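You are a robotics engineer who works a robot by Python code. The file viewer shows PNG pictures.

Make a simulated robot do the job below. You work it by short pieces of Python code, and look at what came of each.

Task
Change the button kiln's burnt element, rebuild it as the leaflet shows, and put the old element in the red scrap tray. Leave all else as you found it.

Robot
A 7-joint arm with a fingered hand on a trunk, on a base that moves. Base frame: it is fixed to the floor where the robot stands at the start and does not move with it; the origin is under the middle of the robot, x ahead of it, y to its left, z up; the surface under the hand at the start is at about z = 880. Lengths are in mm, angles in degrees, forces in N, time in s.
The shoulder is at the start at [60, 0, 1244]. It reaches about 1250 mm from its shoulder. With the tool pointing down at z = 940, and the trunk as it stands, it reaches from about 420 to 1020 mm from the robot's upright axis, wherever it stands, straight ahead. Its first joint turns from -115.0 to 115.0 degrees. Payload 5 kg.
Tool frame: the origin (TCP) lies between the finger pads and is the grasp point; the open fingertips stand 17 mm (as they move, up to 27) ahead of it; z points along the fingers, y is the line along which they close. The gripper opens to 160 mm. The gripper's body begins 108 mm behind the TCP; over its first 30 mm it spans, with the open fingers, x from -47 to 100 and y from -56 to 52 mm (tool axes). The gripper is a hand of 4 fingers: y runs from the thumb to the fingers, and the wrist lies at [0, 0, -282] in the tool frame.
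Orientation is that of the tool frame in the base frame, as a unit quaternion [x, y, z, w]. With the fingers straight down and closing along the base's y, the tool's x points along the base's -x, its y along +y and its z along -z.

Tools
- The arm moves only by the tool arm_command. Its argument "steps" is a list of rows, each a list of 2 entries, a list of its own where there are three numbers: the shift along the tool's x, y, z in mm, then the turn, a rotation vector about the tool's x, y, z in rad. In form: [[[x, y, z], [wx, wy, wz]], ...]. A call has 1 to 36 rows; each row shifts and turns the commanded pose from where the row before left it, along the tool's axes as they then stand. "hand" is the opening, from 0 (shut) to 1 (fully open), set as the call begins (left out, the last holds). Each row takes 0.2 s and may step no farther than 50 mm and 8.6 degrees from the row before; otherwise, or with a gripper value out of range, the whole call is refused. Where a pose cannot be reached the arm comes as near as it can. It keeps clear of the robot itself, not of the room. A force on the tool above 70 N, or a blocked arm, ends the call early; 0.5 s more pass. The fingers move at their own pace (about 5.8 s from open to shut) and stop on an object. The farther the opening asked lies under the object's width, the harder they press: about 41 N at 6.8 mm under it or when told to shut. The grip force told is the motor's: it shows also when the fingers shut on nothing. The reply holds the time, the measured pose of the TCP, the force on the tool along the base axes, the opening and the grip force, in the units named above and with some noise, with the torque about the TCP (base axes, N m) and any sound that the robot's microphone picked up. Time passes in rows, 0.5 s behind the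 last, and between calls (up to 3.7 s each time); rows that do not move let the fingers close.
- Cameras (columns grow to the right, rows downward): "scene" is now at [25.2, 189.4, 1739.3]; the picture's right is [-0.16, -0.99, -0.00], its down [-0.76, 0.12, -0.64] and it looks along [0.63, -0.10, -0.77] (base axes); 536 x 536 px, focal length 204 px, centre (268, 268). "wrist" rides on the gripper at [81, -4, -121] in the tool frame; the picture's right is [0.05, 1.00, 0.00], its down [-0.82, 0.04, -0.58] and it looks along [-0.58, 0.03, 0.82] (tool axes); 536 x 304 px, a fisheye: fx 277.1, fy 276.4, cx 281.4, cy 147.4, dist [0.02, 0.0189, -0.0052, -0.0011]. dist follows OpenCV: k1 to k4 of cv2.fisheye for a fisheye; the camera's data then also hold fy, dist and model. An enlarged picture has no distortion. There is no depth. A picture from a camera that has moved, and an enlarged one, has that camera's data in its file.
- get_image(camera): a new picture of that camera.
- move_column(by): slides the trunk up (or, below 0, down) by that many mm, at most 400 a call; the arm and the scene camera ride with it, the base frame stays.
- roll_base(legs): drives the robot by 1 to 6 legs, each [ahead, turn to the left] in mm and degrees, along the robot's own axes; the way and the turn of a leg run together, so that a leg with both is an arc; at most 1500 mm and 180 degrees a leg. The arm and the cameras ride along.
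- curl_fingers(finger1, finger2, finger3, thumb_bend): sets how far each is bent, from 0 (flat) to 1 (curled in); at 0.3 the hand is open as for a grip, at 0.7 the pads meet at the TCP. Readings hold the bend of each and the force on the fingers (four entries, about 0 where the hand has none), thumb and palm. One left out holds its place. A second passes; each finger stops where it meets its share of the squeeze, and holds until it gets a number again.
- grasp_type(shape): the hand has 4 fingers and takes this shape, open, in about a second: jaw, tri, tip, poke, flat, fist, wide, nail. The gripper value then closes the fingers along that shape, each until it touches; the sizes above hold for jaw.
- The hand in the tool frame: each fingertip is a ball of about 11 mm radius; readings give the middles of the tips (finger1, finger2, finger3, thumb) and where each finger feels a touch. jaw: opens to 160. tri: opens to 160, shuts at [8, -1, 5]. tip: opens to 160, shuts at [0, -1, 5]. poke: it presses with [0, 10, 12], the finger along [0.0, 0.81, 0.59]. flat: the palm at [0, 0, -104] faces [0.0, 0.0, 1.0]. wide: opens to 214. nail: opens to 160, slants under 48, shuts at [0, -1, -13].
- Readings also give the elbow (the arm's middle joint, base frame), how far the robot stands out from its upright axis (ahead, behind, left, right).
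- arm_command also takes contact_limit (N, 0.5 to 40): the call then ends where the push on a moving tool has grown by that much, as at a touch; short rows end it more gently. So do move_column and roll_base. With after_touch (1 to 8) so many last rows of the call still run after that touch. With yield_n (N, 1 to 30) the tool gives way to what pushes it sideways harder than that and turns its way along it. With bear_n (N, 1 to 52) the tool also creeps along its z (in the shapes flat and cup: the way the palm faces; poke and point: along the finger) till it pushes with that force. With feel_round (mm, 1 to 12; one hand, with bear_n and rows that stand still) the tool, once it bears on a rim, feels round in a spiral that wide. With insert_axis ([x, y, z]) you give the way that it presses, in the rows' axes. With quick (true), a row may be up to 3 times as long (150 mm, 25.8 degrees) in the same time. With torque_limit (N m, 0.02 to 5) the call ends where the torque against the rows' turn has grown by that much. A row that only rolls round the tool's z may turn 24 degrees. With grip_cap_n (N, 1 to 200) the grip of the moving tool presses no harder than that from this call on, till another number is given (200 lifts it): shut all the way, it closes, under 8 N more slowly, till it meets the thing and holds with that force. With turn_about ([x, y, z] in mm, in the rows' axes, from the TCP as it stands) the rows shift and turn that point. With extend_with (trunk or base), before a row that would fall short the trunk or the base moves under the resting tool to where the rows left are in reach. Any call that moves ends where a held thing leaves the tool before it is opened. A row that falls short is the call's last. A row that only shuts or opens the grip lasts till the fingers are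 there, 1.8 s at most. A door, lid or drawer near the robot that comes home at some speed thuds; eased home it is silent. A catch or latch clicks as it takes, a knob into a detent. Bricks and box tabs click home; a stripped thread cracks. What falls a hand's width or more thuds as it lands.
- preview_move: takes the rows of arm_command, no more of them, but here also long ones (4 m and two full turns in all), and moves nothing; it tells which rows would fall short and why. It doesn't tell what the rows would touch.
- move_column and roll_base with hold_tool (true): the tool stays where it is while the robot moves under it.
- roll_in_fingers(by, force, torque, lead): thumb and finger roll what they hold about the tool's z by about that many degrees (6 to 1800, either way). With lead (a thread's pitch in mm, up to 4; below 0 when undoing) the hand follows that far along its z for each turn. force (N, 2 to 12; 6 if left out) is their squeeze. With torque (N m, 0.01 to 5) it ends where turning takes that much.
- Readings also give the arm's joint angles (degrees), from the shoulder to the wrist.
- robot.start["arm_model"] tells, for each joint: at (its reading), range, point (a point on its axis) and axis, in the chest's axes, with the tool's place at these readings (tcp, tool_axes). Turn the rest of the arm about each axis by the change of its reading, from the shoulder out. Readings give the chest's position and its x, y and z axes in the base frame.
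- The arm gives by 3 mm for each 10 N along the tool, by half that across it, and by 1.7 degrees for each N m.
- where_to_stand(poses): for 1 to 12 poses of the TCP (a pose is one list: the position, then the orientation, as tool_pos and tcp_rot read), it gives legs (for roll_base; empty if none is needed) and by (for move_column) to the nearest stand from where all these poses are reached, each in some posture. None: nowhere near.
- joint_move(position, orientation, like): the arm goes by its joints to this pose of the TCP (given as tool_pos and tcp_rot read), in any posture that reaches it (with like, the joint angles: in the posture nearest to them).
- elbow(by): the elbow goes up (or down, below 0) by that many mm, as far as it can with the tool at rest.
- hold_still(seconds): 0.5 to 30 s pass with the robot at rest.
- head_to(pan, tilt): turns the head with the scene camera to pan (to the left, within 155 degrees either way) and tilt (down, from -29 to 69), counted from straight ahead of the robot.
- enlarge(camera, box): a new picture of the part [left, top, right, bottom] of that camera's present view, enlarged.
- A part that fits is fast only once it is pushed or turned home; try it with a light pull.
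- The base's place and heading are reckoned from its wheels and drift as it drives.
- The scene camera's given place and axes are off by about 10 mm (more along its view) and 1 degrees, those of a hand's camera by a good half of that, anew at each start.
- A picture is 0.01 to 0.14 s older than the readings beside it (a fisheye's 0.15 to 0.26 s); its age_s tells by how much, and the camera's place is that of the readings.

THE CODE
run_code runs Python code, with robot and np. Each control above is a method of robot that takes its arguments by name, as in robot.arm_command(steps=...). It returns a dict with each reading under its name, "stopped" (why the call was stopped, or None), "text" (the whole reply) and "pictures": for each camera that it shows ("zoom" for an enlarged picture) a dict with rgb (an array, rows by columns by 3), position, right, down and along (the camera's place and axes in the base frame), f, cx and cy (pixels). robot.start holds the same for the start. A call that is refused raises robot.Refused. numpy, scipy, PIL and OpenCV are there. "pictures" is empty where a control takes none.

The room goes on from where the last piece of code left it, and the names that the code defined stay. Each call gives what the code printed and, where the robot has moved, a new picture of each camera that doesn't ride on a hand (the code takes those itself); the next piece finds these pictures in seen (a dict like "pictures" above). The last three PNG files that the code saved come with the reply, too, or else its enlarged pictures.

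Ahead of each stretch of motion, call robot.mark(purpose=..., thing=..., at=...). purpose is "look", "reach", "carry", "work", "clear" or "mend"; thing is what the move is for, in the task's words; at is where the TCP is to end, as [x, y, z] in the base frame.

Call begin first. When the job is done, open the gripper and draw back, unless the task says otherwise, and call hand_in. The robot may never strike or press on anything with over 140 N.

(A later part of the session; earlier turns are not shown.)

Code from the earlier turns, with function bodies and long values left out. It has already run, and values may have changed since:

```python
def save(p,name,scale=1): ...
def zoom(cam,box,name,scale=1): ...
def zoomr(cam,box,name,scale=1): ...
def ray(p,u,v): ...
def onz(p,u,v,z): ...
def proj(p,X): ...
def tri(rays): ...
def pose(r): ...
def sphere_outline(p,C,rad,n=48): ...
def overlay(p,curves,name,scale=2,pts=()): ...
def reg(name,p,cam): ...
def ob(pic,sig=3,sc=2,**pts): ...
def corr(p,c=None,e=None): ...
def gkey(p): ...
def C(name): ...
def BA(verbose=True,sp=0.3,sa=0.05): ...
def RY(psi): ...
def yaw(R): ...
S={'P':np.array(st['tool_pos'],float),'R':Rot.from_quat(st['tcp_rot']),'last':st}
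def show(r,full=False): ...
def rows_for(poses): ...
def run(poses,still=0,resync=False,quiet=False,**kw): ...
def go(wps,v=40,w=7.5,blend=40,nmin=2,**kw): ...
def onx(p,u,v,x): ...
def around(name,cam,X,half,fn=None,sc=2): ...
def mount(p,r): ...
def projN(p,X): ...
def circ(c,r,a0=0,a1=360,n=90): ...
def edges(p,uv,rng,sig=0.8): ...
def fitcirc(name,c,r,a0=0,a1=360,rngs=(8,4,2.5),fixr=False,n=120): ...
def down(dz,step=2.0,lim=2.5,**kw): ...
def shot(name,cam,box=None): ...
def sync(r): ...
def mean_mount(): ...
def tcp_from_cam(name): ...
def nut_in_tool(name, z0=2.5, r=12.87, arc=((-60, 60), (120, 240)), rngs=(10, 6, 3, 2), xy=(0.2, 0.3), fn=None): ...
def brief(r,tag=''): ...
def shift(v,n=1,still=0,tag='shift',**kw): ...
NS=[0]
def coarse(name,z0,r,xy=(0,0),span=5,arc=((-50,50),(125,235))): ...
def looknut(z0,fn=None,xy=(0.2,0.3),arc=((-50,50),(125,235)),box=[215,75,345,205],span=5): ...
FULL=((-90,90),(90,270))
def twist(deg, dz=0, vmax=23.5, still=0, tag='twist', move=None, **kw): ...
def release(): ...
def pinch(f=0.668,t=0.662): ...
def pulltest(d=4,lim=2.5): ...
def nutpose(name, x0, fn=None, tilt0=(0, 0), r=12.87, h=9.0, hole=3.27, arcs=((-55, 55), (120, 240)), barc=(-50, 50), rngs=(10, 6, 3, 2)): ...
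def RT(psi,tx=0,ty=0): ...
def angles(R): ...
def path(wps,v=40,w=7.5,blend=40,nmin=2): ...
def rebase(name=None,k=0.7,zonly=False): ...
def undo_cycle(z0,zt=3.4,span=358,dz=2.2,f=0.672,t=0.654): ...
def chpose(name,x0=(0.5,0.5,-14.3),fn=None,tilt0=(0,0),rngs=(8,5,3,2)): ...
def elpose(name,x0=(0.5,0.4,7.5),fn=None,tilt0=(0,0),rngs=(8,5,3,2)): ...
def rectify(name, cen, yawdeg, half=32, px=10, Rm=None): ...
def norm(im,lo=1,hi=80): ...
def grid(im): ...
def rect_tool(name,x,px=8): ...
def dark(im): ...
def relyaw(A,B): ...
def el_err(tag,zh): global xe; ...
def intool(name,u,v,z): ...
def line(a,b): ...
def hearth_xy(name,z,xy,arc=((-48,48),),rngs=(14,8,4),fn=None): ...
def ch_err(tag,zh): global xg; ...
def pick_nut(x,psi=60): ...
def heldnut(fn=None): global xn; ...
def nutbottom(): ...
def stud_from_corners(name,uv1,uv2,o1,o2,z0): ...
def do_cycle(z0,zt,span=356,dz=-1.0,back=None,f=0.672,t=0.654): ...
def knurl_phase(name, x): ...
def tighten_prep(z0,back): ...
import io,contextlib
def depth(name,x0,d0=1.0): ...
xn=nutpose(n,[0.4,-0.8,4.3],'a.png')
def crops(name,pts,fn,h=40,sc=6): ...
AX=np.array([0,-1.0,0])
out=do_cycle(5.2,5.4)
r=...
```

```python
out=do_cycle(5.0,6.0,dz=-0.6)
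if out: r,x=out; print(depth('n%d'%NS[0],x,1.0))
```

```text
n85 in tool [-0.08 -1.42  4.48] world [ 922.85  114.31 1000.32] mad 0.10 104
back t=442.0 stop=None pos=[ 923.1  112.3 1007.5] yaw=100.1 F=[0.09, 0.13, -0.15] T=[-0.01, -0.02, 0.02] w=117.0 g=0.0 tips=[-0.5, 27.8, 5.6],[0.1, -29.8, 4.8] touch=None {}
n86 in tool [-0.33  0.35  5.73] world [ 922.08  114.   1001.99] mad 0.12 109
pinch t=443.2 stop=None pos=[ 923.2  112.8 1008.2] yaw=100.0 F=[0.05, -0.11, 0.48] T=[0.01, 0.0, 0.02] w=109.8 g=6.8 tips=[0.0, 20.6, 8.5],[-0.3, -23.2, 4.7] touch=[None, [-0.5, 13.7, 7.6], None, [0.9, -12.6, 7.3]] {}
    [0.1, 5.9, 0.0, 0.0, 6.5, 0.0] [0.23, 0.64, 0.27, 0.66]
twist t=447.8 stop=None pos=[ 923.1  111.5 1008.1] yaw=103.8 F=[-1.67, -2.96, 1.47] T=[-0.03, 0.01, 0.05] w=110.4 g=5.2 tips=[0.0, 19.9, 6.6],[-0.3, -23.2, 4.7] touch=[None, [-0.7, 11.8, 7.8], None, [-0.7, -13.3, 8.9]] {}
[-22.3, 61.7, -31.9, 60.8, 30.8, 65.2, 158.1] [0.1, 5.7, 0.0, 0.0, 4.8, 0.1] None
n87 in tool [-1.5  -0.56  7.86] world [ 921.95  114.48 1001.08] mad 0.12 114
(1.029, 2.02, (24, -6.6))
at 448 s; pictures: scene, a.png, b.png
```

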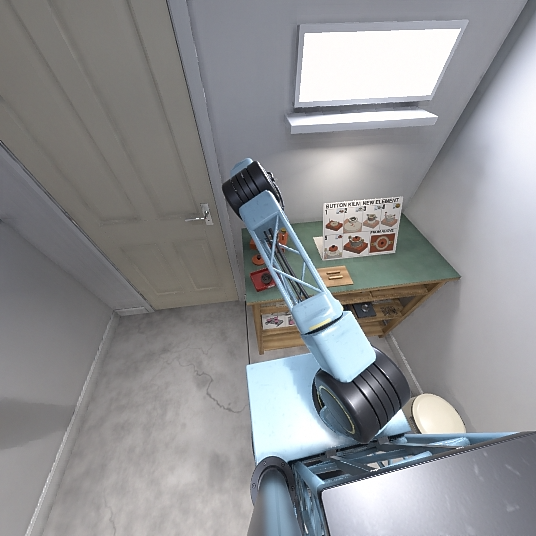

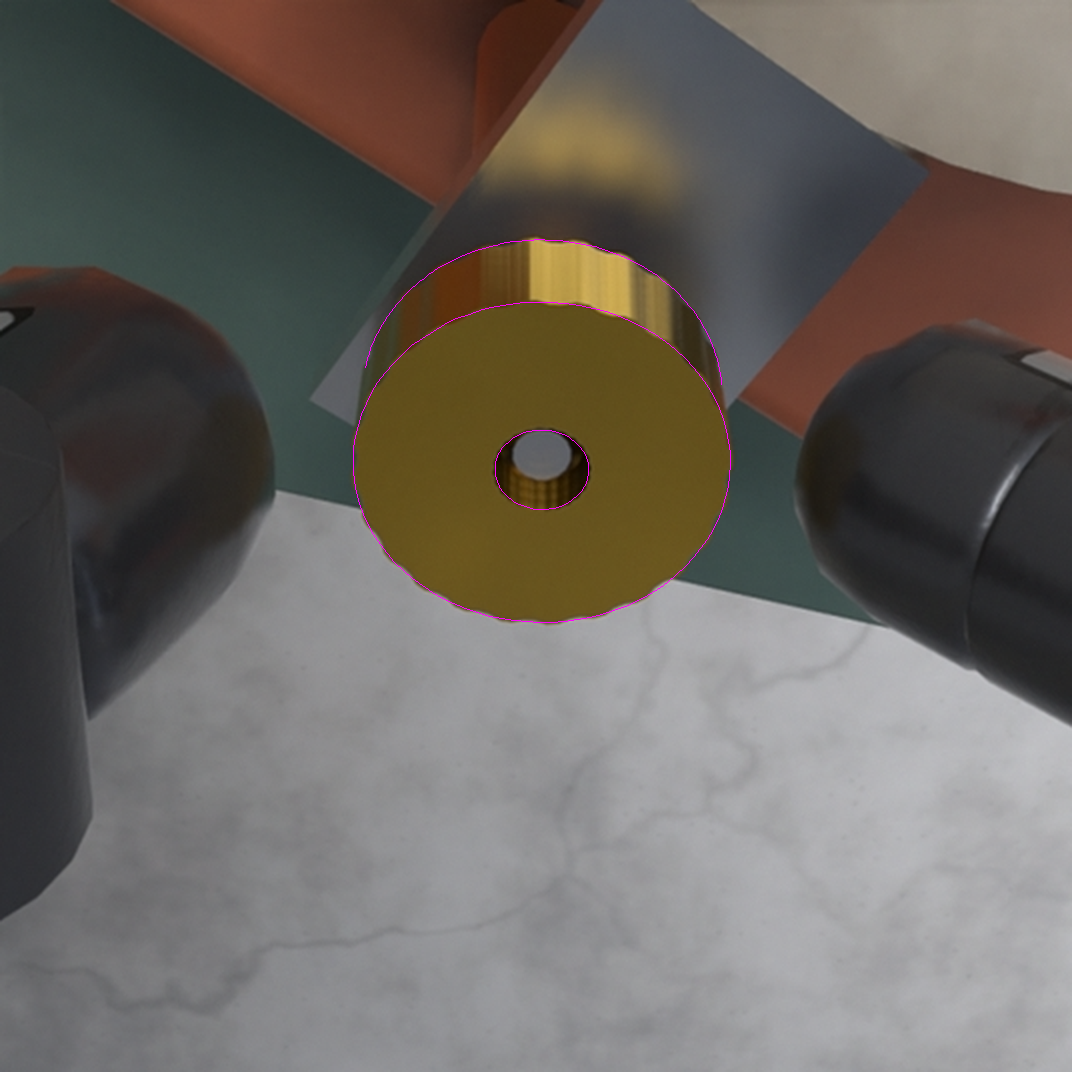

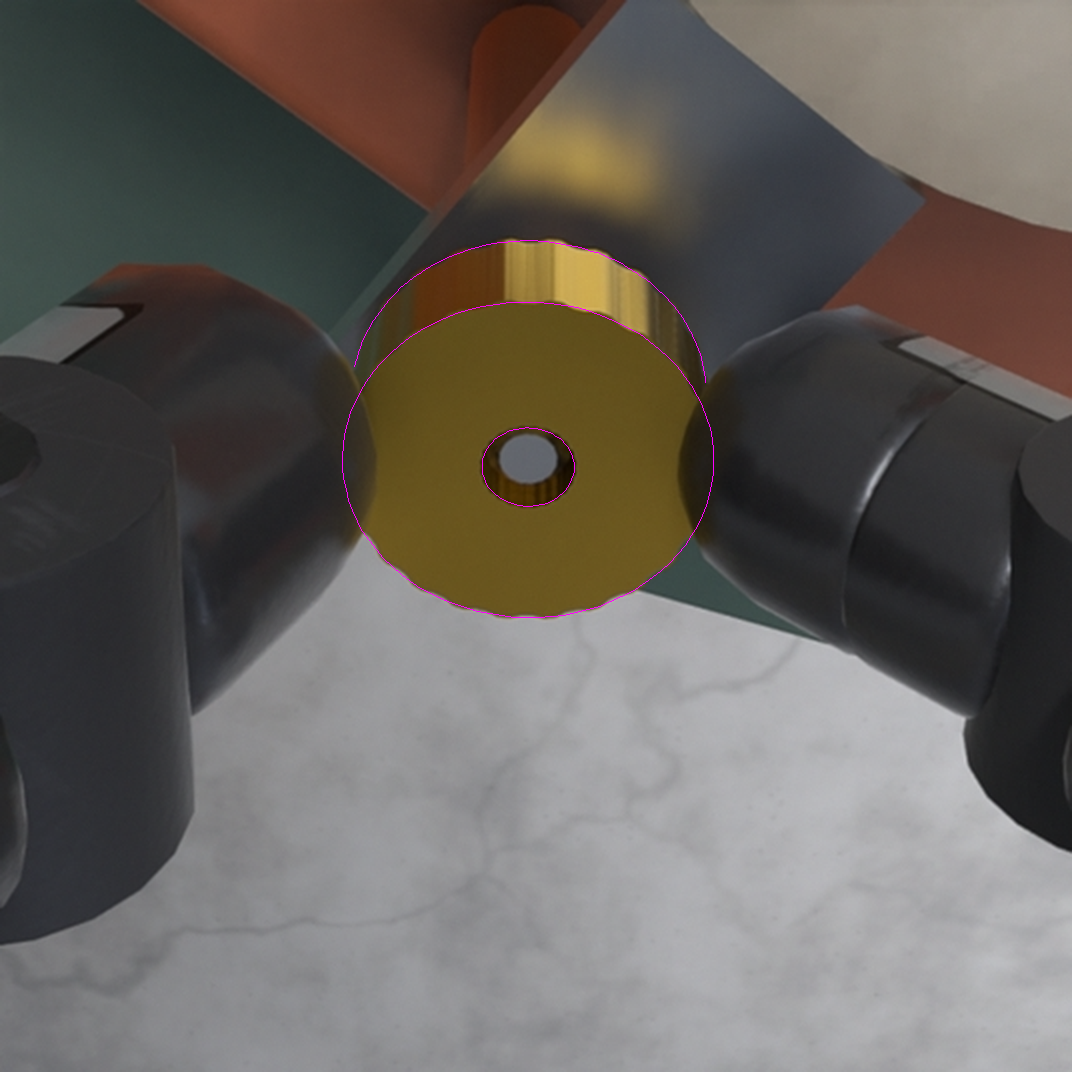

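```python
x=tighten_prep(7.5,350)
print(x, yaw(S['R']))
```

```text
n88 in tool [0.1  0.35 7.13] world [922.96 113.2  999.96] mad 0.13 115
back t=453.3 stop=None pos=[ 923.2  113.1 1007. ] yaw=94.0 F=[0.21, -0.06, 0.35] T=[-0.01, 0.01, -0.02] w=117.9 g=0.0 tips=[-0.3, 28.1, 6.1],[0.0, -31.6, 3.4] touch=None {}
n89 in tool [0.26 0.03 7.48] world [921.88 112.93 999.74] mad 0.11 110
deeper t=454.1 stop=None pos=[ 923.2  112.9 1002.4] yaw=93.9 F=[-0.12, -0.08, -0.08] T=[-0.01, 0.0, 0.02] w=117.9 g=0.1 tips=[-0.3, 28.1, 6.1],[0.0, -31.6, 3.4] touch=None {}
n90 in tool [0.29 0.23 3.46] world [ 923.54  113.71 1000.52] mad 0.11 105
pinch t=455.4 stop=None pos=[ 926.1  112.9 1003.9] yaw=93.9 F=[-0.66, 0.08, 1.59] T=[-0.01, 0.15, 0.04] w=108.2 g=13.9 tips=[0.1, 21.5, 9.8],[0.6, -20.8, 5.0] touch=[None, [-1.7, 13.4, 10.0], None, [1.2, -11.6, 4.6]] {}
    [0.0, 12.0, 0.0, 0.0, 15.8, 0.0] [0.23, 0.63, 0.27, 0.67]
n91 in tool [0.25 0.3  4.74] world [ 923.41  114.38 1000.35] mad 0.13 115
(24, 6.5)
[0.25 0.3  4.74] 93.99999999999999
at 455 s; pictures: scene, a.png
```

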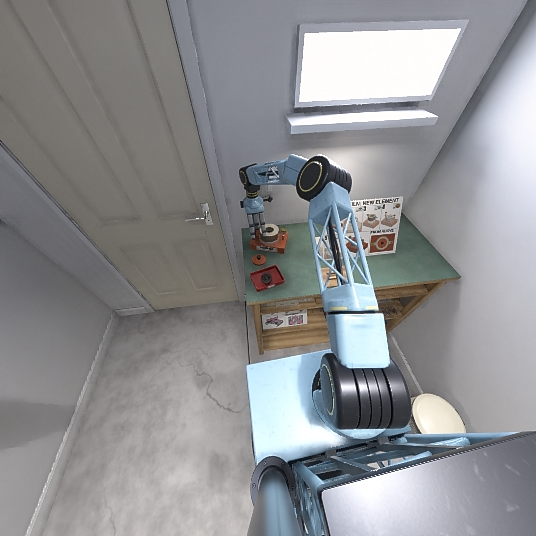

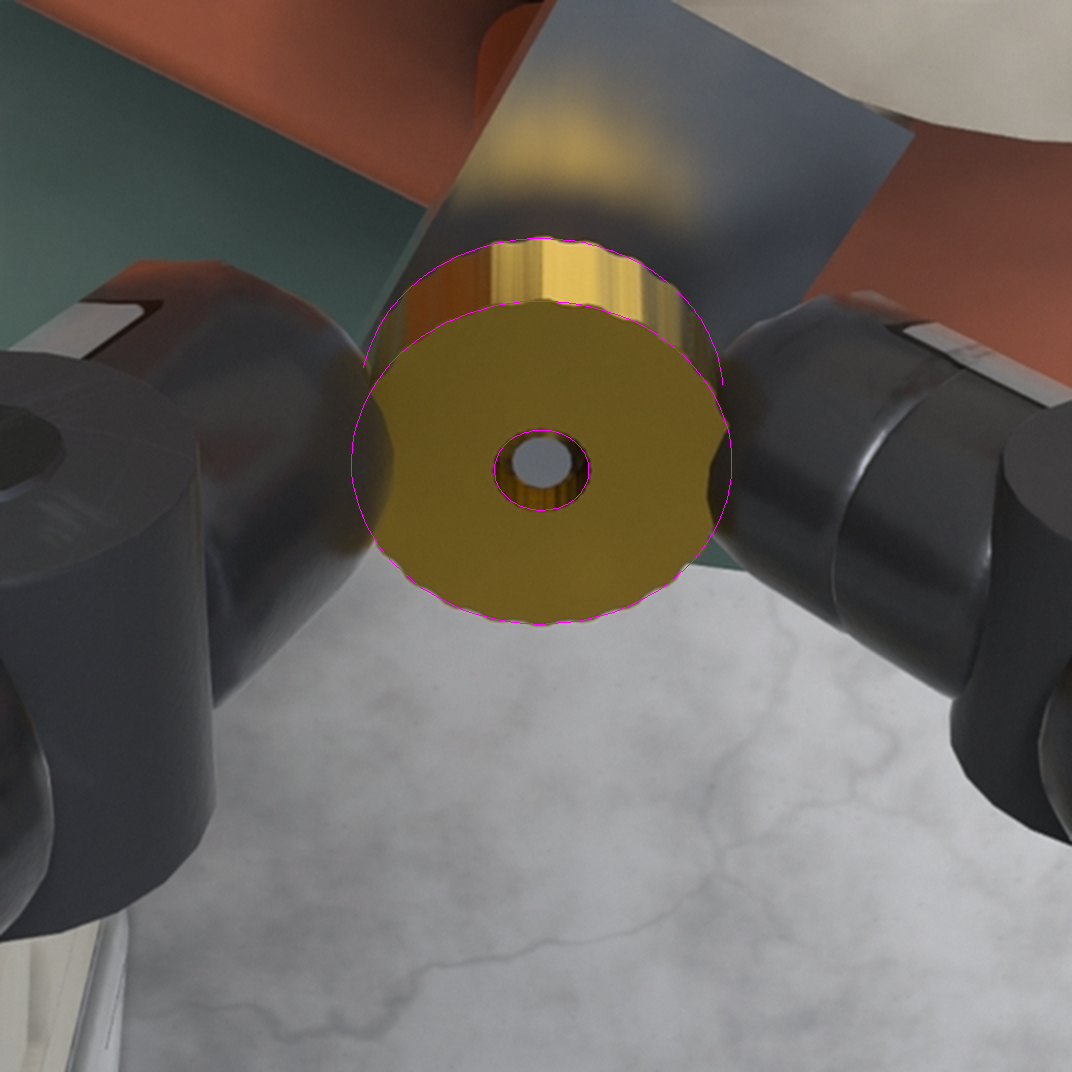

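```python
r=twist(-54,vmax=4,still=2,contact_limit=9,torque_limit=0.2); print(S['turned'],r['finger forces'],r.get('heard'))
x=looknut(4.5,'a.png'); print(depth('n%d'%NS[0],x))
for k in range(2):
    x=looknut(4.5); print(depth('n%d'%NS[0],x))
```

```text
twist t=459.2 stop=None pos=[ 923.2  114.1 1004.1] yaw=40.2 F=[-0.24, 0.14, 0.33] T=[0.0, 0.03, 0.08] w=111.0 g=7.1 tips=[-0.5, 20.0, 10.3],[-0.4, -23.8, 5.6] touch=[None, [0.2, 11.8, 9.7], None, [1.7, -14.1, 4.4]] {}
-54 [0.0, 7.6, 0.0, 0.0, 7.6, 0.0] None
n92 in tool [0.7  0.03 3.81] world [ 922.94  114.04 1000.66] mad 0.11 109
(0.897, 2.02, (24, 0.4))
n93 in tool [0.67 0.03 3.87] world [ 922.97  114.05 1000.61] mad 0.11 108
(0.896, 2.02, (24, 0.4))
n94 in tool [0.69 0.03 3.83] world [ 922.95  114.05 1000.64] mad 0.11 108
(0.895, 2.02, (24, 0.4))
at 459 s; pictures: scene, a.png
```

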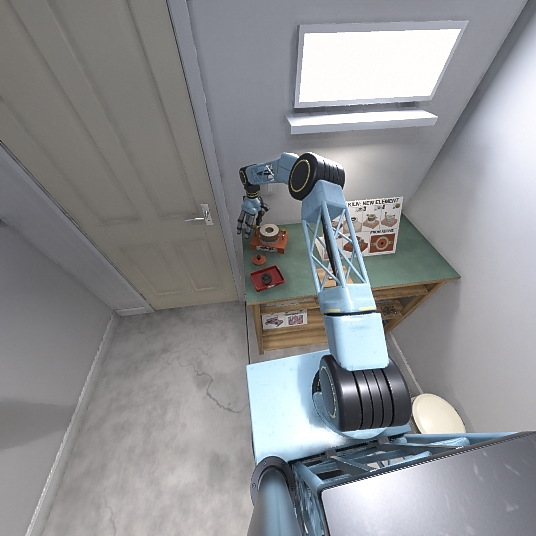

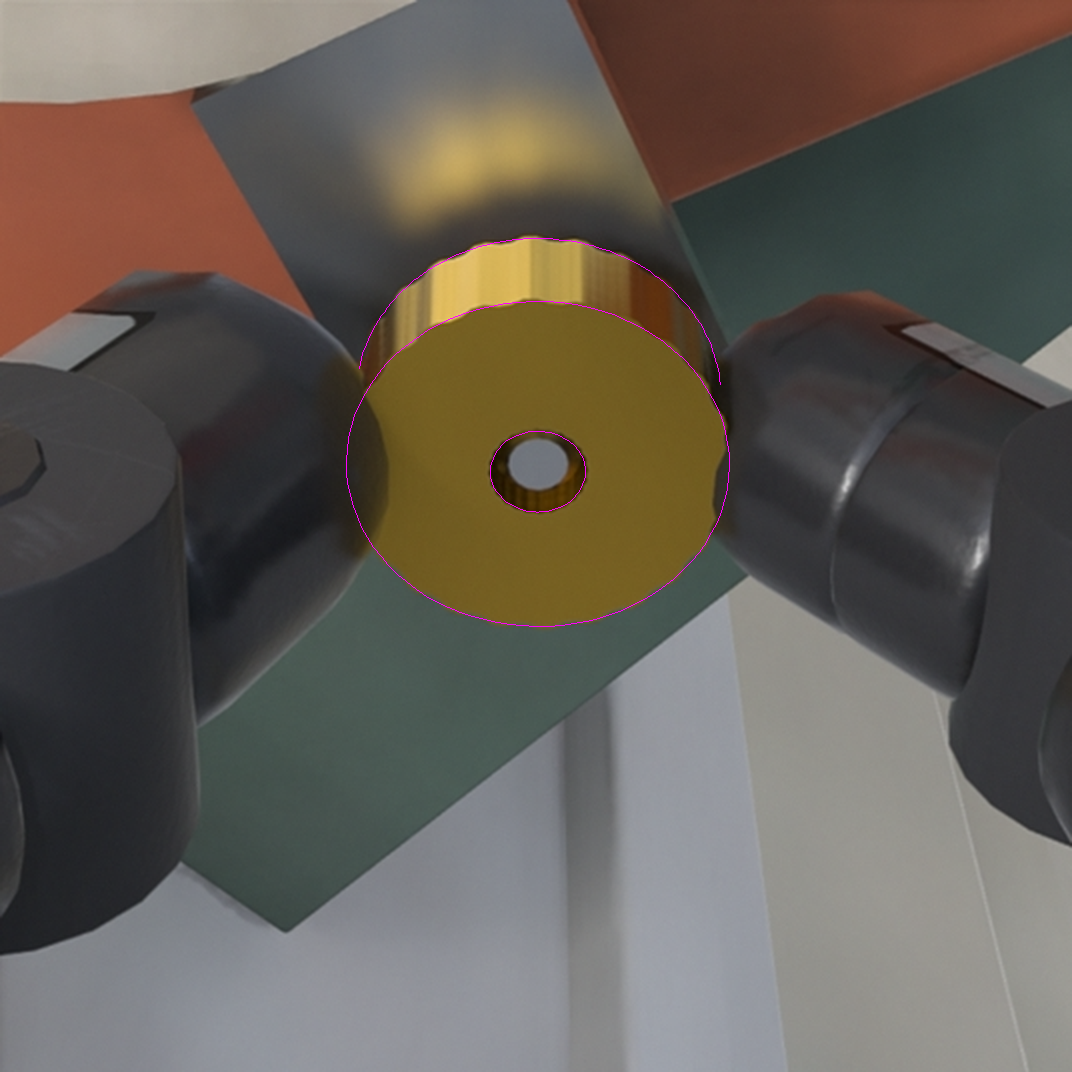

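```python
def rep(n,z0=5):
    with contextlib.redirect_stdout(io.StringIO()):
        best=None
        xx,w=nut_in_tool(n,z0=z0,xy=coarse(n,z0,12.87,(0.2,0.3),5),arc=((-50,50),(125,235)),rngs=(8,4,2))
    try: d=depth(n,xx)
    except Exception as e: d=None
    p=C(n); rd=p.get('read') or {}
    print(n,'psi %.0f'%yaw(tcp_from_cam(n)[1]),np.round(w,1),np.round(xx,1),d,rd.get('wrist_torque'),rd.get('grasp_force'))
for i in list(range(1,8))+list(range(62,72))+[87,88,89,90,91,92]:
    try: rep('n%d'%i)
    except Exception as e: print(i,'err',e)
```

```text
n1 psi -42 [ 923.5  113.7 1000.5] [1.1 1.2 6.9] (1.425, 2.02, (24, -6.3)) [0.03, 0.0, 0.01] 7.9
n2 psi 103 [ 922.4  113.3 1001.8] [ 0.  -0.3  7.1] (1.793, 2.0, (24, 3.8)) [0.06, -0.04, -0.04] 8.5
n3 psi 103 [ 922.4  114.3 1000.8] [-2.2 -0.8  6.4] (1.823, 2.0, (24, 3.6)) [0.03, 0.01, -0.03] 0.0
n4 psi 103 [ 922.4  114.4 1000.7] [-2.2 -0.8  6.4] (1.822, 2.0, (24, 3.6)) [0.03, 0.01, -0.03] 0.0
n5 psi 133 [ 923.1  113.2 1000.3] [ 0.1 -0.5  7.4] (1.805, 2.01, (24, 3.9)) [0.02, 0.0, 0.0] 0.1
n6 psi 133 [ 923.   114.2 1001.9] [0.3 0.5 6.7] (1.808, 2.01, (24, 3.7)) [0.0, -0.04, 0.01] 3.8
n7 psi -176 [ 921.8  113.9 1002. ] [0.2 2.  6.2] (1.969, 2.01, (24, -2.6)) [0.07, 0.01, 0.03] 6.6
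n62 psi 94 [ 862.5  -34.5 1001.3] [0.2 0.4 5.5] (1.968, 2.0, (24, 5.9)) [-0.01, 0.01, 0.05] 7.3
n63 psi 94 [ 861.4  -34.2 1001.9] [0.4 0.5 4.5] (1.987, 1.99, (24, 5.7)) [-0.02, 0.02, -0.01] 0.1
n64 psi 90 [ 861.6  -35.3 1001.3] [ 0.  -0.7  5.5] (1.964, 1.99, (24, 6.2)) [-0.02, -0.01, -0.01] 0.0
n65 psi 94 [ 862.3  -33.7 1001.1] [-0.9 -0.1  7.1] (1.019, 2.02, (24, -3.6)) [0.01, -0.01, 0.03] 6.8
n66 psi 94 [ 861.8  -33.7 1001.3] [-0.5 -0.1  6.8] (0.996, 2.03, (24, -3.8)) [0.01, -0.02, 0.04] 0.1
n67 psi 90 [ 863.1  -34.2 1000.1] [-0.3 -0.7  7. ] (1.005, 2.02, (24, -3.7)) [-0.03, -0.01, 0.01] 0.0
n68 psi 90 [ 861.3  -34.7 1000.6] [ 0.4 -0.3  3.7] (1.0, 2.02, (24, -3.8)) [0.03, -0.04, 0.01] 0.1
n69 psi 90 [863.4 -34.4 999.9] [-0.3  0.3  5. ] (0.985, 2.02, (24, -3.8)) [0.0, 0.13, -0.03] 14.8
n70 psi 40 [ 862.6  -33.6 1001.2] [0.3 2.3 3.6] (0.887, 2.02, (24, 2.4)) [0.04, 0.1, 0.05] 13.4
n71 psi 40 [861.9 -33.4 999.8] [1.4 0.  3.7] (0.92, 2.03, (24, 2.2)) [0.03, 0.02, -0.02] 0.1
n87 psi 104 [ 921.9  114.5 1001.1] [-1.5 -0.6  7.9] (1.029, 2.02, (24, -6.6)) [-0.03, 0.01, 0.05] 5.2
n88 psi 104 [ 923.   113.2 1000. ] [0.1 0.4 7.1] (1.063, 2.02, (24, -6.6)) [-0.01, -0.04, -0.04] 0.1
n89 psi 94 [921.9 113.  999.7] [ 0.2 -0.   7.6] (1.036, 2.03, (24, -6.9)) [-0.01, 0.01, -0.02] 0.0
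n90 psi 94 [ 923.6  113.8 1000.5] [0.2 0.2 3.5] (1.098, 2.02, (24, -6.7)) [-0.01, 0.0, 0.02] 0.1
n91 psi 94 [ 923.4  114.4 1000.3] [0.2 0.3 4.8] (1.046, 2.02, (24, 6.5)) [-0.01, 0.15, 0.04] 13.9
n92 psi 40 [ 922.9  114.  1000.7] [0.7 0.  3.8] (0.898, 2.02, (24, 0.4)) [0.0, 0.03, 0.08] 7.1
at 459 s; pictures: none, as the robot has not moved
```

```python
release(); x=looknut(3.8,arc=FULL); print(depth('n%d'%NS[0],x))
r=twist(40,dz=-(x[2]-4.0),move=[0.6*(x[0]-0.2),0.6*(x[1]-0.3),0],still=2,contact_limit=4,tag='back',grip_cap_n=48)
x=looknut(4,arc=FULL); print(depth('n%d'%NS[0],x))
if not r['stopped'] and np.hypot(*x[:2])<2:
    pinch(0.69,0.668); x=looknut(4,'a.png'); print(depth('n%d'%NS[0],x))
    r=twist(-25,vmax=4,still=0,contact_limit=9,torque_limit=0.2); print(S['turned'],r['finger forces'],r.get('heard'))
    x=looknut(4.5,'b.png'); print(depth('n%d'%NS[0],x))
```

```text
n95 in tool [ 0.92 -0.85  3.67] world [922.77 113.93 999.58] mad 0.10 107
(0.926, 2.02, (24, -2.6))
back t=462.1 stop=None pos=[ 924.3  113.5 1005.3] yaw=80.2 F=[0.3, 0.25, 0.22] T=[0.0, 0.0, 0.0] w=117.6 g=0.0 tips=[0.1, 29.7, 5.6],[-0.6, -31.3, 4.5] touch=None {}
n96 in tool [-1.18  0.46  4.53] world [ 923.28  115.62 1000.03] mad 0.11 109
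(0.919, 2.03, (24, -2.6))
pinch t=463.4 stop=None pos=[ 924.   112.7 1007.1] yaw=80.0 F=[-0.55, 0.21, 1.24] T=[0.04, 0.06, -0.03] w=108.2 g=13.2 tips=[-0.1, 21.3, 9.6],[0.4, -20.9, 5.4] touch=[None, [0.3, 13.2, 10.6], None, [-0.2, -12.1, 5.5]] {}
    [0.0, 12.0, 0.0, 0.0, 14.2, 0.0] [0.23, 0.64, 0.27, 0.67]
n97 in tool [-0.26  0.44  5.91] world [ 923.31  114.45 1000.97] mad 0.12 117
(0.881, 2.02, (24, -2.5))
twist t=465.1 stop=None pos=[ 924.1  112.2 1006.9] yaw=55.3 F=[3.2, -2.8, 2.4] T=[0.02, 0.05, 0.02] w=107.9 g=13.0 tips=[-0.1, 21.8, 10.3],[0.0, -20.8, 3.8] touch=[None, [0.7, 13.8, 9.6], None, [0.5, -11.0, 5.8]] {}
-25 [0.0, 11.3, 0.0, 0.0, 14.5, 0.1] None
n98 in tool [0.13 1.45 5.47] world [923.51 112.8  998.82] mad 0.13 111
(0.825, 2.02, (24, 5.9))
at 465 s; pictures: scene, a.png, b.png
```

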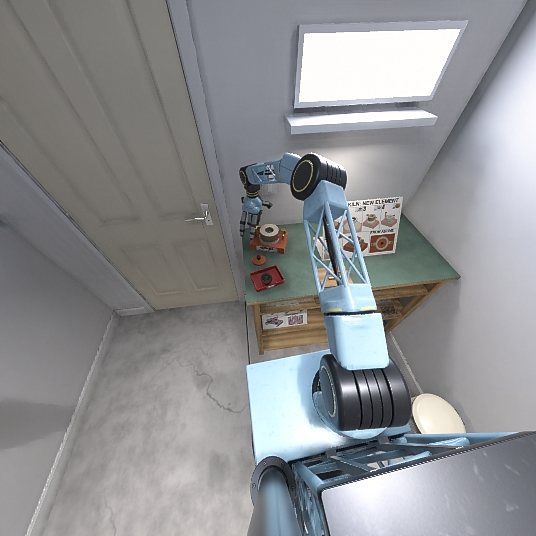

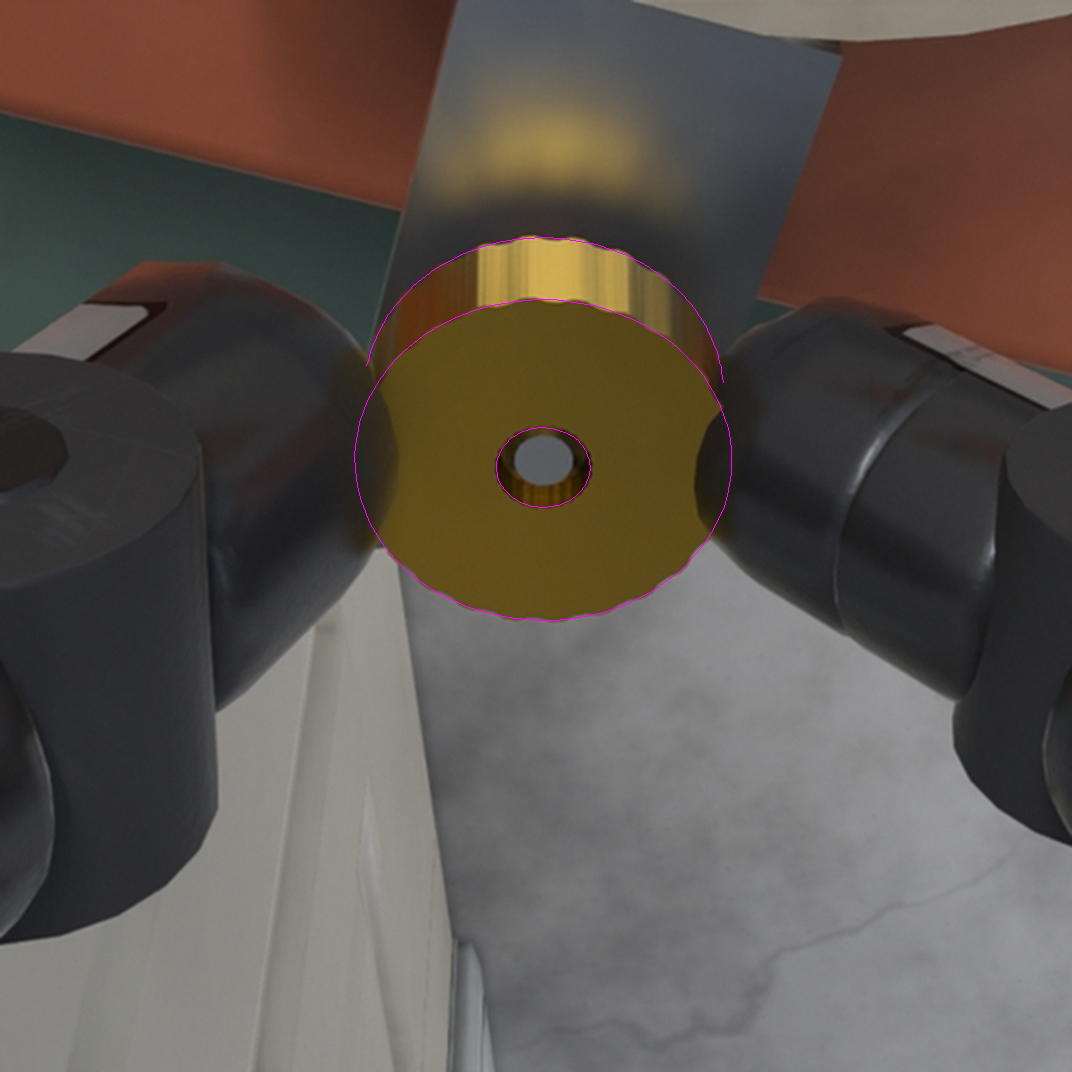

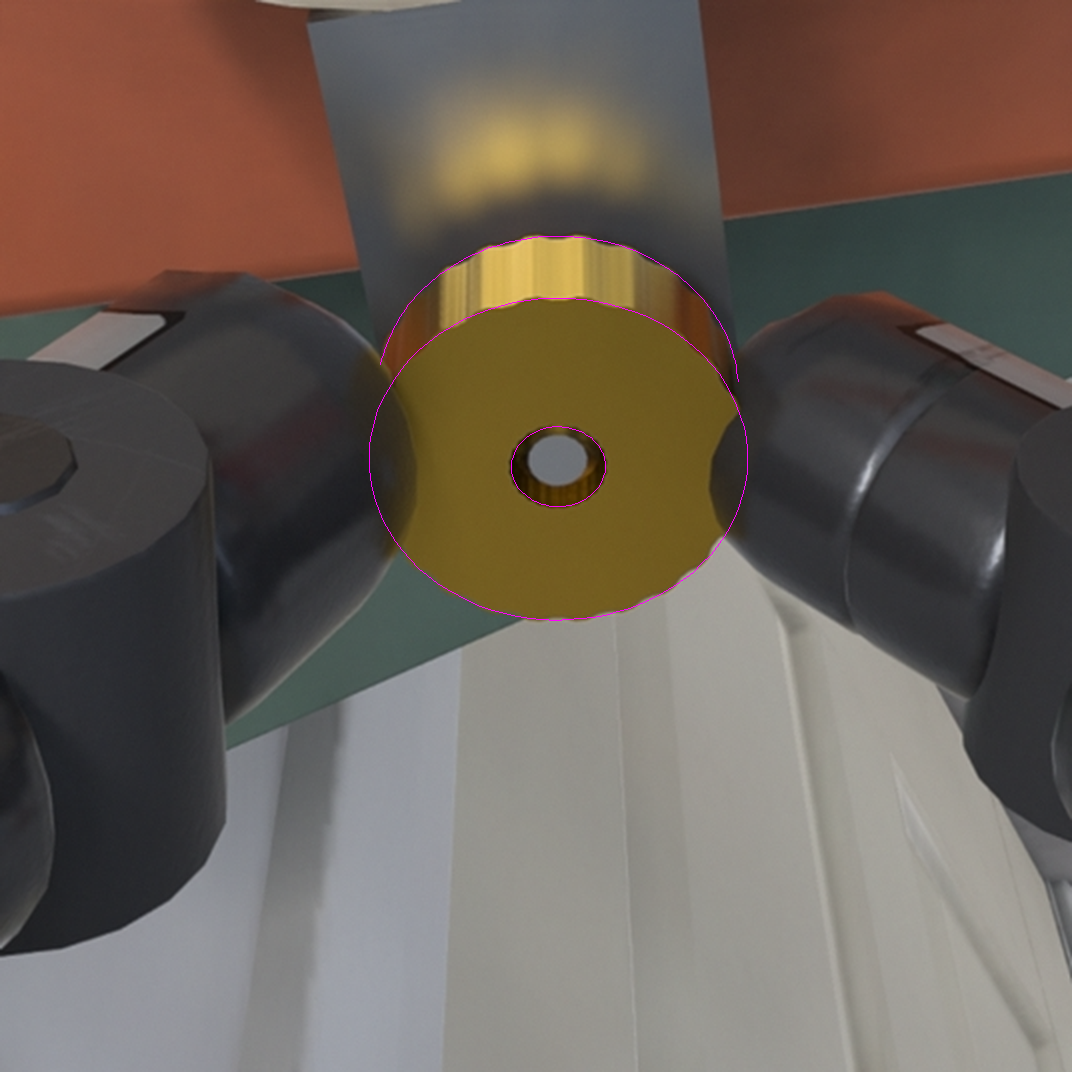

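```python
r=twist(-280,dz=0,vmax=9,still=2,contact_limit=9,torque_limit=0.15); print(S['turned'],r['finger forces'],r.get('heard'),r['joint angles'])
x=looknut(5.5,'b.png'); print(depth('n%d'%NS[0],x,0.6))
```

```text
twist t=468.8 stop=stopped in row 16: the force on the tool changed by as much as was asked; the commanded pose now lies on the row's line, as far along as the tool got pos=[ 926.   107.2 1005.3] yaw=-66.1 F=[-1.1, -6.1, 0.5] T=[-0.04, -0.04, 0.04] w=108.0 g=11.2 tips=[0.0, 19.3, 9.8],[0.0, -20.8, 3.8] touch=[None, [1.3, 12.4, 10.1], None, [2.4, -11.3, 4.9]] {}
-121.07677886821101 [0.0, 9.7, 0.1, 0.0, 12.4, 0.0] None [-3.9, 58.7, 6.6, 60.2, -6.7, 61.6, -13.4]
n99 in tool [6.31 0.68 4.42] world [ 921.69  113.46 1000.33] mad 0.12 108
(0.733, 2.03, (24, -6.3))
at 469 s; pictures: scene, b.png
```

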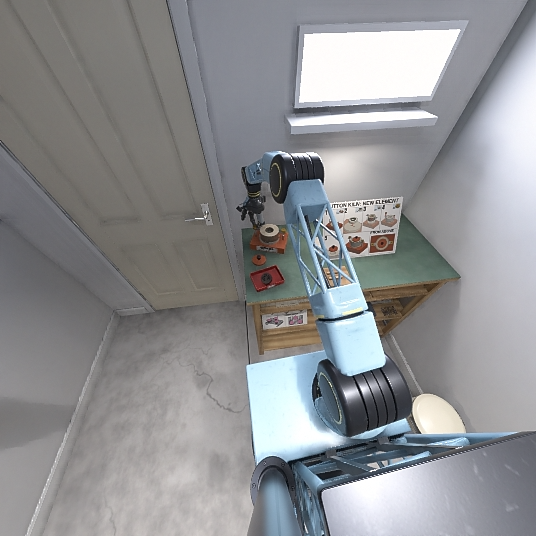

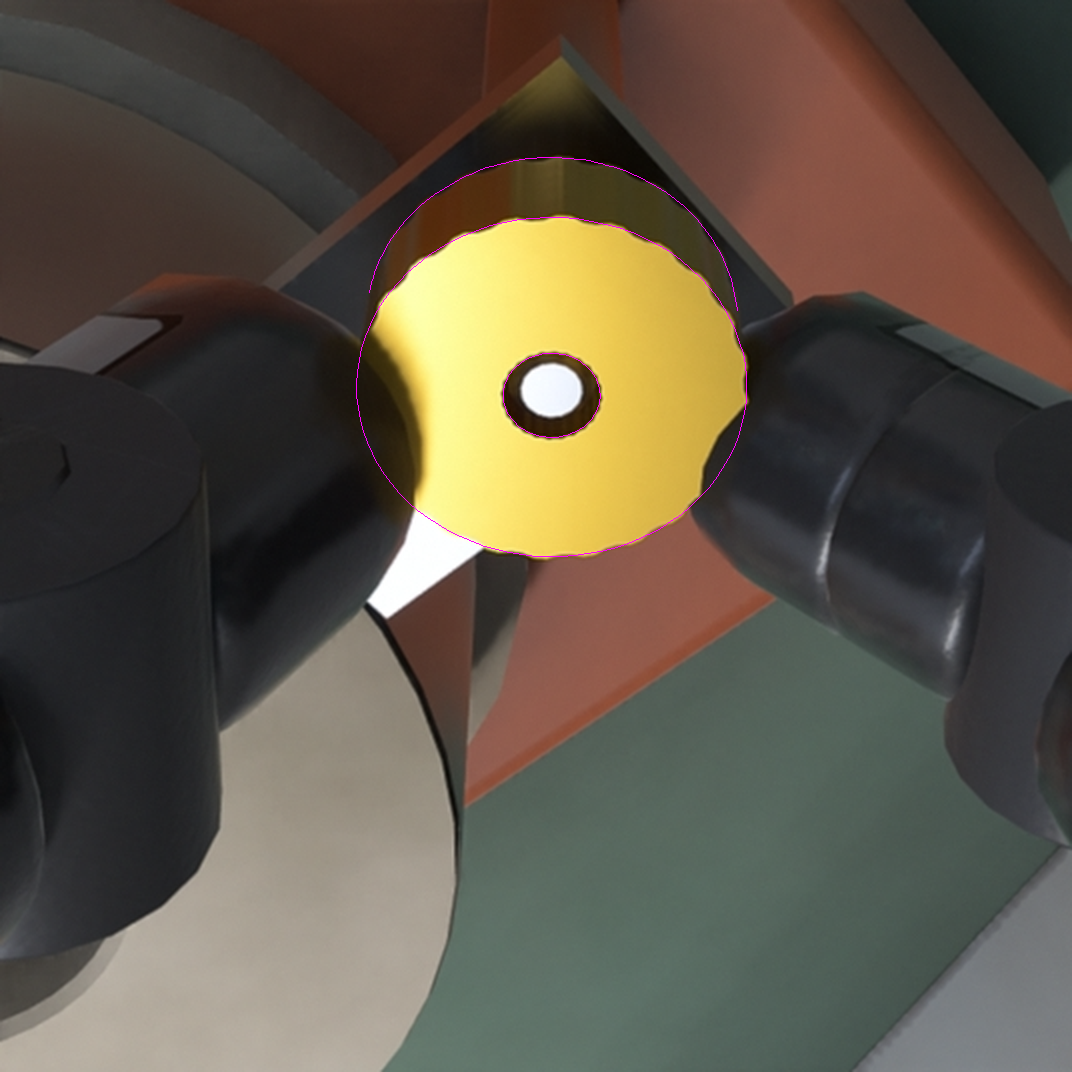

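```python
r=release(); brief(r,'rel')
x=looknut(4.5,'a.png',arc=FULL,span=7); print(depth('n%d'%NS[0],x,0.7)); print(S['P'],yaw(S['R']))
```

```text
rel t=470.1 stop=None pos=[ 925.9  108.9 1003.8] yaw=-65.9 F=[-0.03, -1.15, 0.2] T=[-0.04, 0.05, 0.01] w=118.1 g=0.1 tips=[0.4, 29.1, 6.6],[0.2, -31.3, 4.2] touch=None {}
n100 in tool [4.92 0.35 3.72] world [ 921.96  113.72 1001.54] mad 0.11 100
(0.844, 2.03, (24, -6.2))
[ 925.57  113.44 1005.09] -66.07677886821101
at 470 s; pictures: scene, a.png
```

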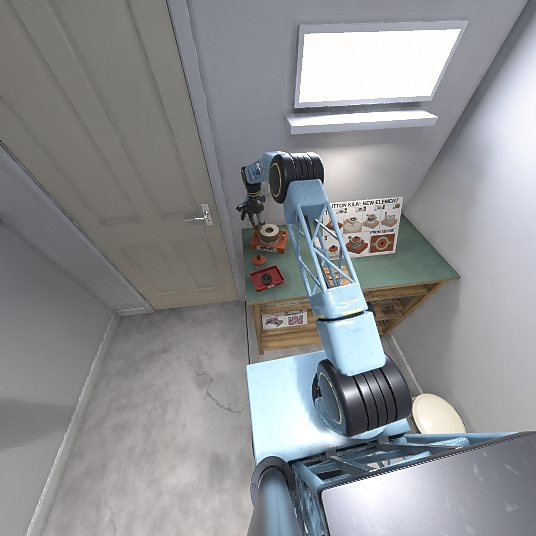

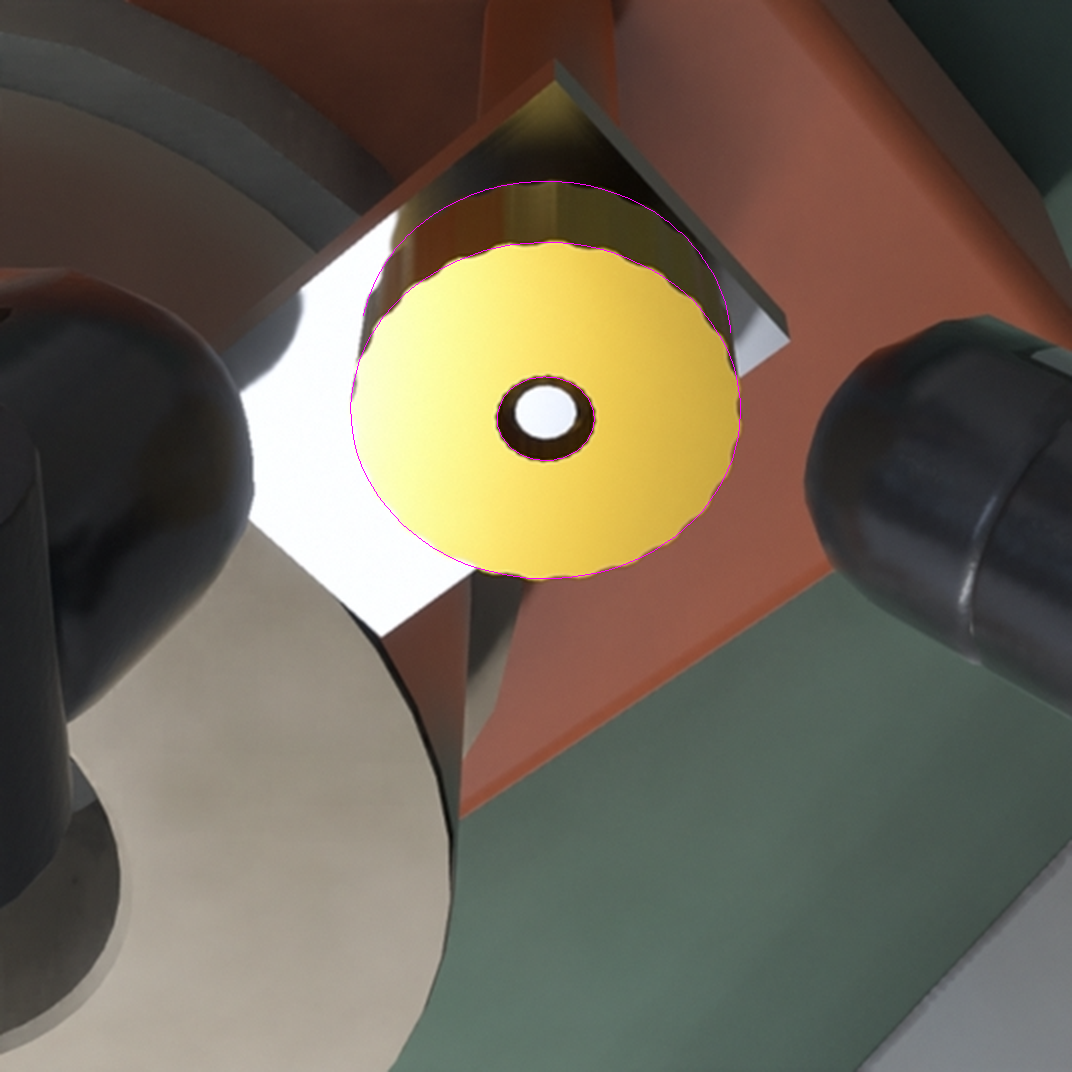

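```python
rebase('n%d'%NS[0],k=1.0)
psi=94
H=np.array([862.0,-34.1,0])-RY(psi).apply([0.2,0.3,0])
robot.mark(purpose='reach',thing='right thumb nut',at=[float(H[0]),float(H[1]),1004.5])
up=S['P']+S['R'].apply([2,0,-32])
r=go([(up,-64,0),((H[0],H[1],1037),psi-2,0),((H[0],H[1],1027),psi,0)],v=14,w=8.3,blend=12,still=2,quiet=True); brief(r,'hover'); print(r['joint angles'])
x=looknut(26.5,'a.png',arc=FULL,box=[215,55,345,185]); print(depth('n%d'%NS[0],x))
```

```text
rebase [-0.8  -4.44 -0.56]
hover t=475.4 stop=None pos=[ 863.3  -34.6 1027.1] yaw=94.1 F=[-0.19, -0.11, -0.1] T=[0.03, -0.01, -0.01] w=117.7 g=0.2 tips=[0.4, 29.1, 6.6],[0.2, -31.3, 4.2] touch=None {}
[24.8, 55.3, 39.5, 76.7, -36.9, 61.0, -163.8]
n101 in tool [ 1.08  0.91 26.51] world [ 862.33  -33.25 1000.3 ] mad 0.09 103
(0.901, 2.03, (24, 2.2))
at 475 s; pictures: scene, a.png
```

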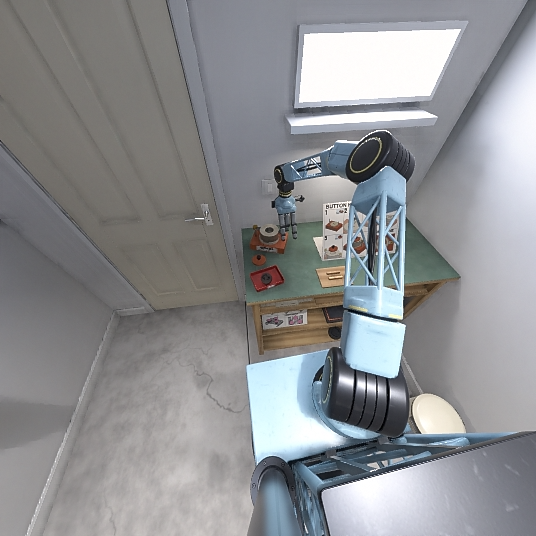

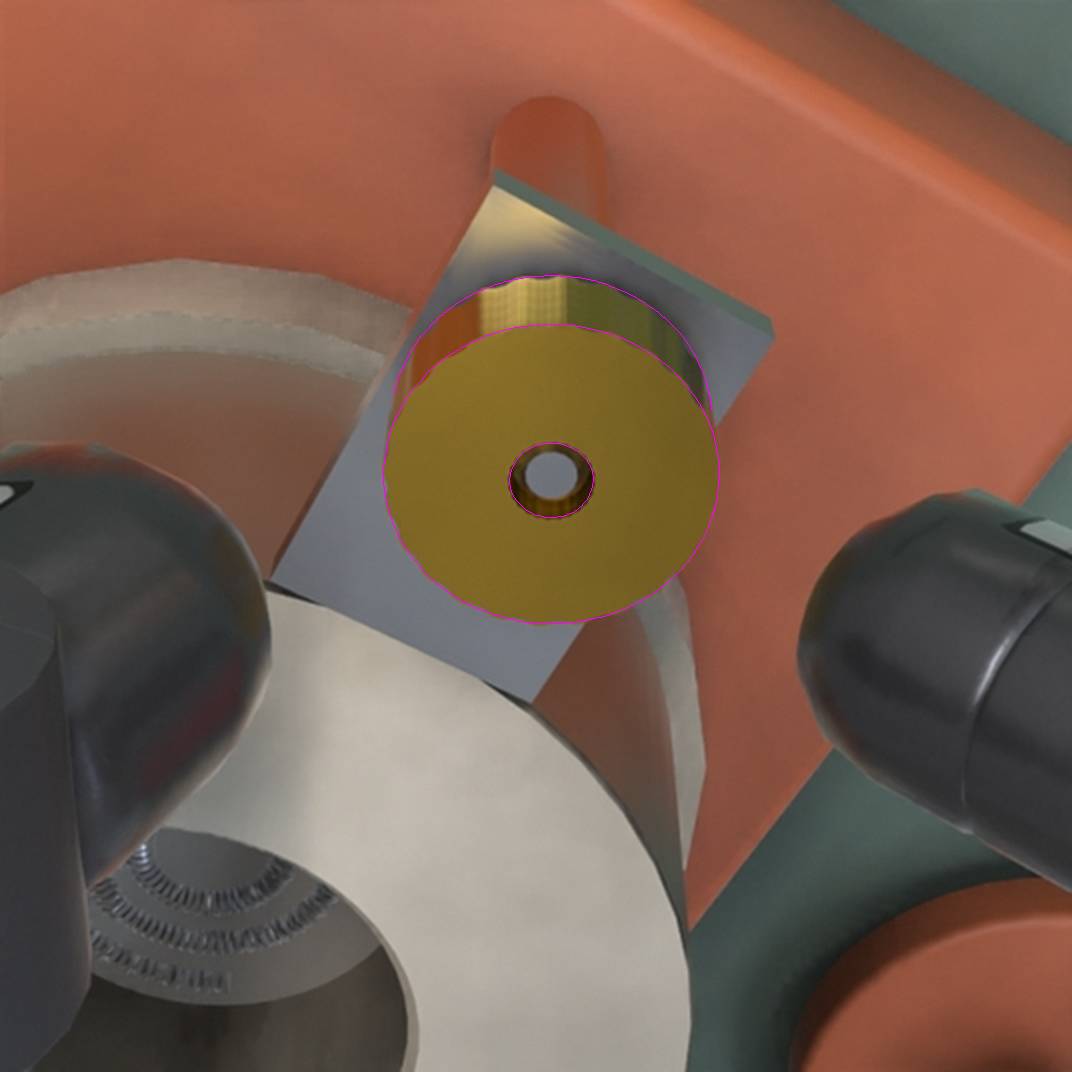

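```python
tgt=S['P']+S['R'].apply([0.55*(x[0]-0.2),0.55*(x[1]-0.3),x[2]-4.0])
r=go([(tgt,psi,0)],v=5,still=2,contact_limit=4,grip_cap_n=48,quiet=True); brief(r,'down')
x=looknut(4,arc=FULL)
if not r['stopped'] and np.hypot(x[0]-0.2,x[1]-0.3)<1.8:
    pinch(0.69,0.666); x=looknut(4.5,'a.png'); print(depth('n%d'%NS[0],x))
print(S['P']+S['R'].apply(AX))
```

```text
down t=477.7 stop=None pos=[ 863.3  -34.4 1004.9] yaw=94.1 F=[0.15, -0.17, -0.35] T=[0.0, 0.02, 0.01] w=117.7 g=0.1 tips=[0.4, 29.1, 6.6],[0.2, -31.3, 4.2] touch=None {}
n102 in tool [0.35 1.27 4.37] world [ 861.16  -33.57 1000.11] mad 0.11 109
pinch t=479.0 stop=None pos=[ 863.2  -34.6 1006.2] yaw=94.1 F=[-1.68, -0.15, 2.45] T=[-0.04, 0.07, 0.04] w=107.8 g=11.5 tips=[-0.7, 22.0, 10.5],[-0.4, -20.2, 4.8] touch=[None, [-0.1, 13.7, 11.5], None, [1.1, -11.4, 6.6]] {}
    [0.0, 11.4, 0.0, 0.1, 12.2, 0.0] [0.23, 0.63, 0.27, 0.67]
n103 in tool [0.49 0.82 5.85] world [ 862.5   -35.02 1000.41] mad 0.11 105
(0.869, 2.03, (24, 2.5))
[ 862.98  -34.31 1004.49]
at 479 s; pictures: scene, a.png
```

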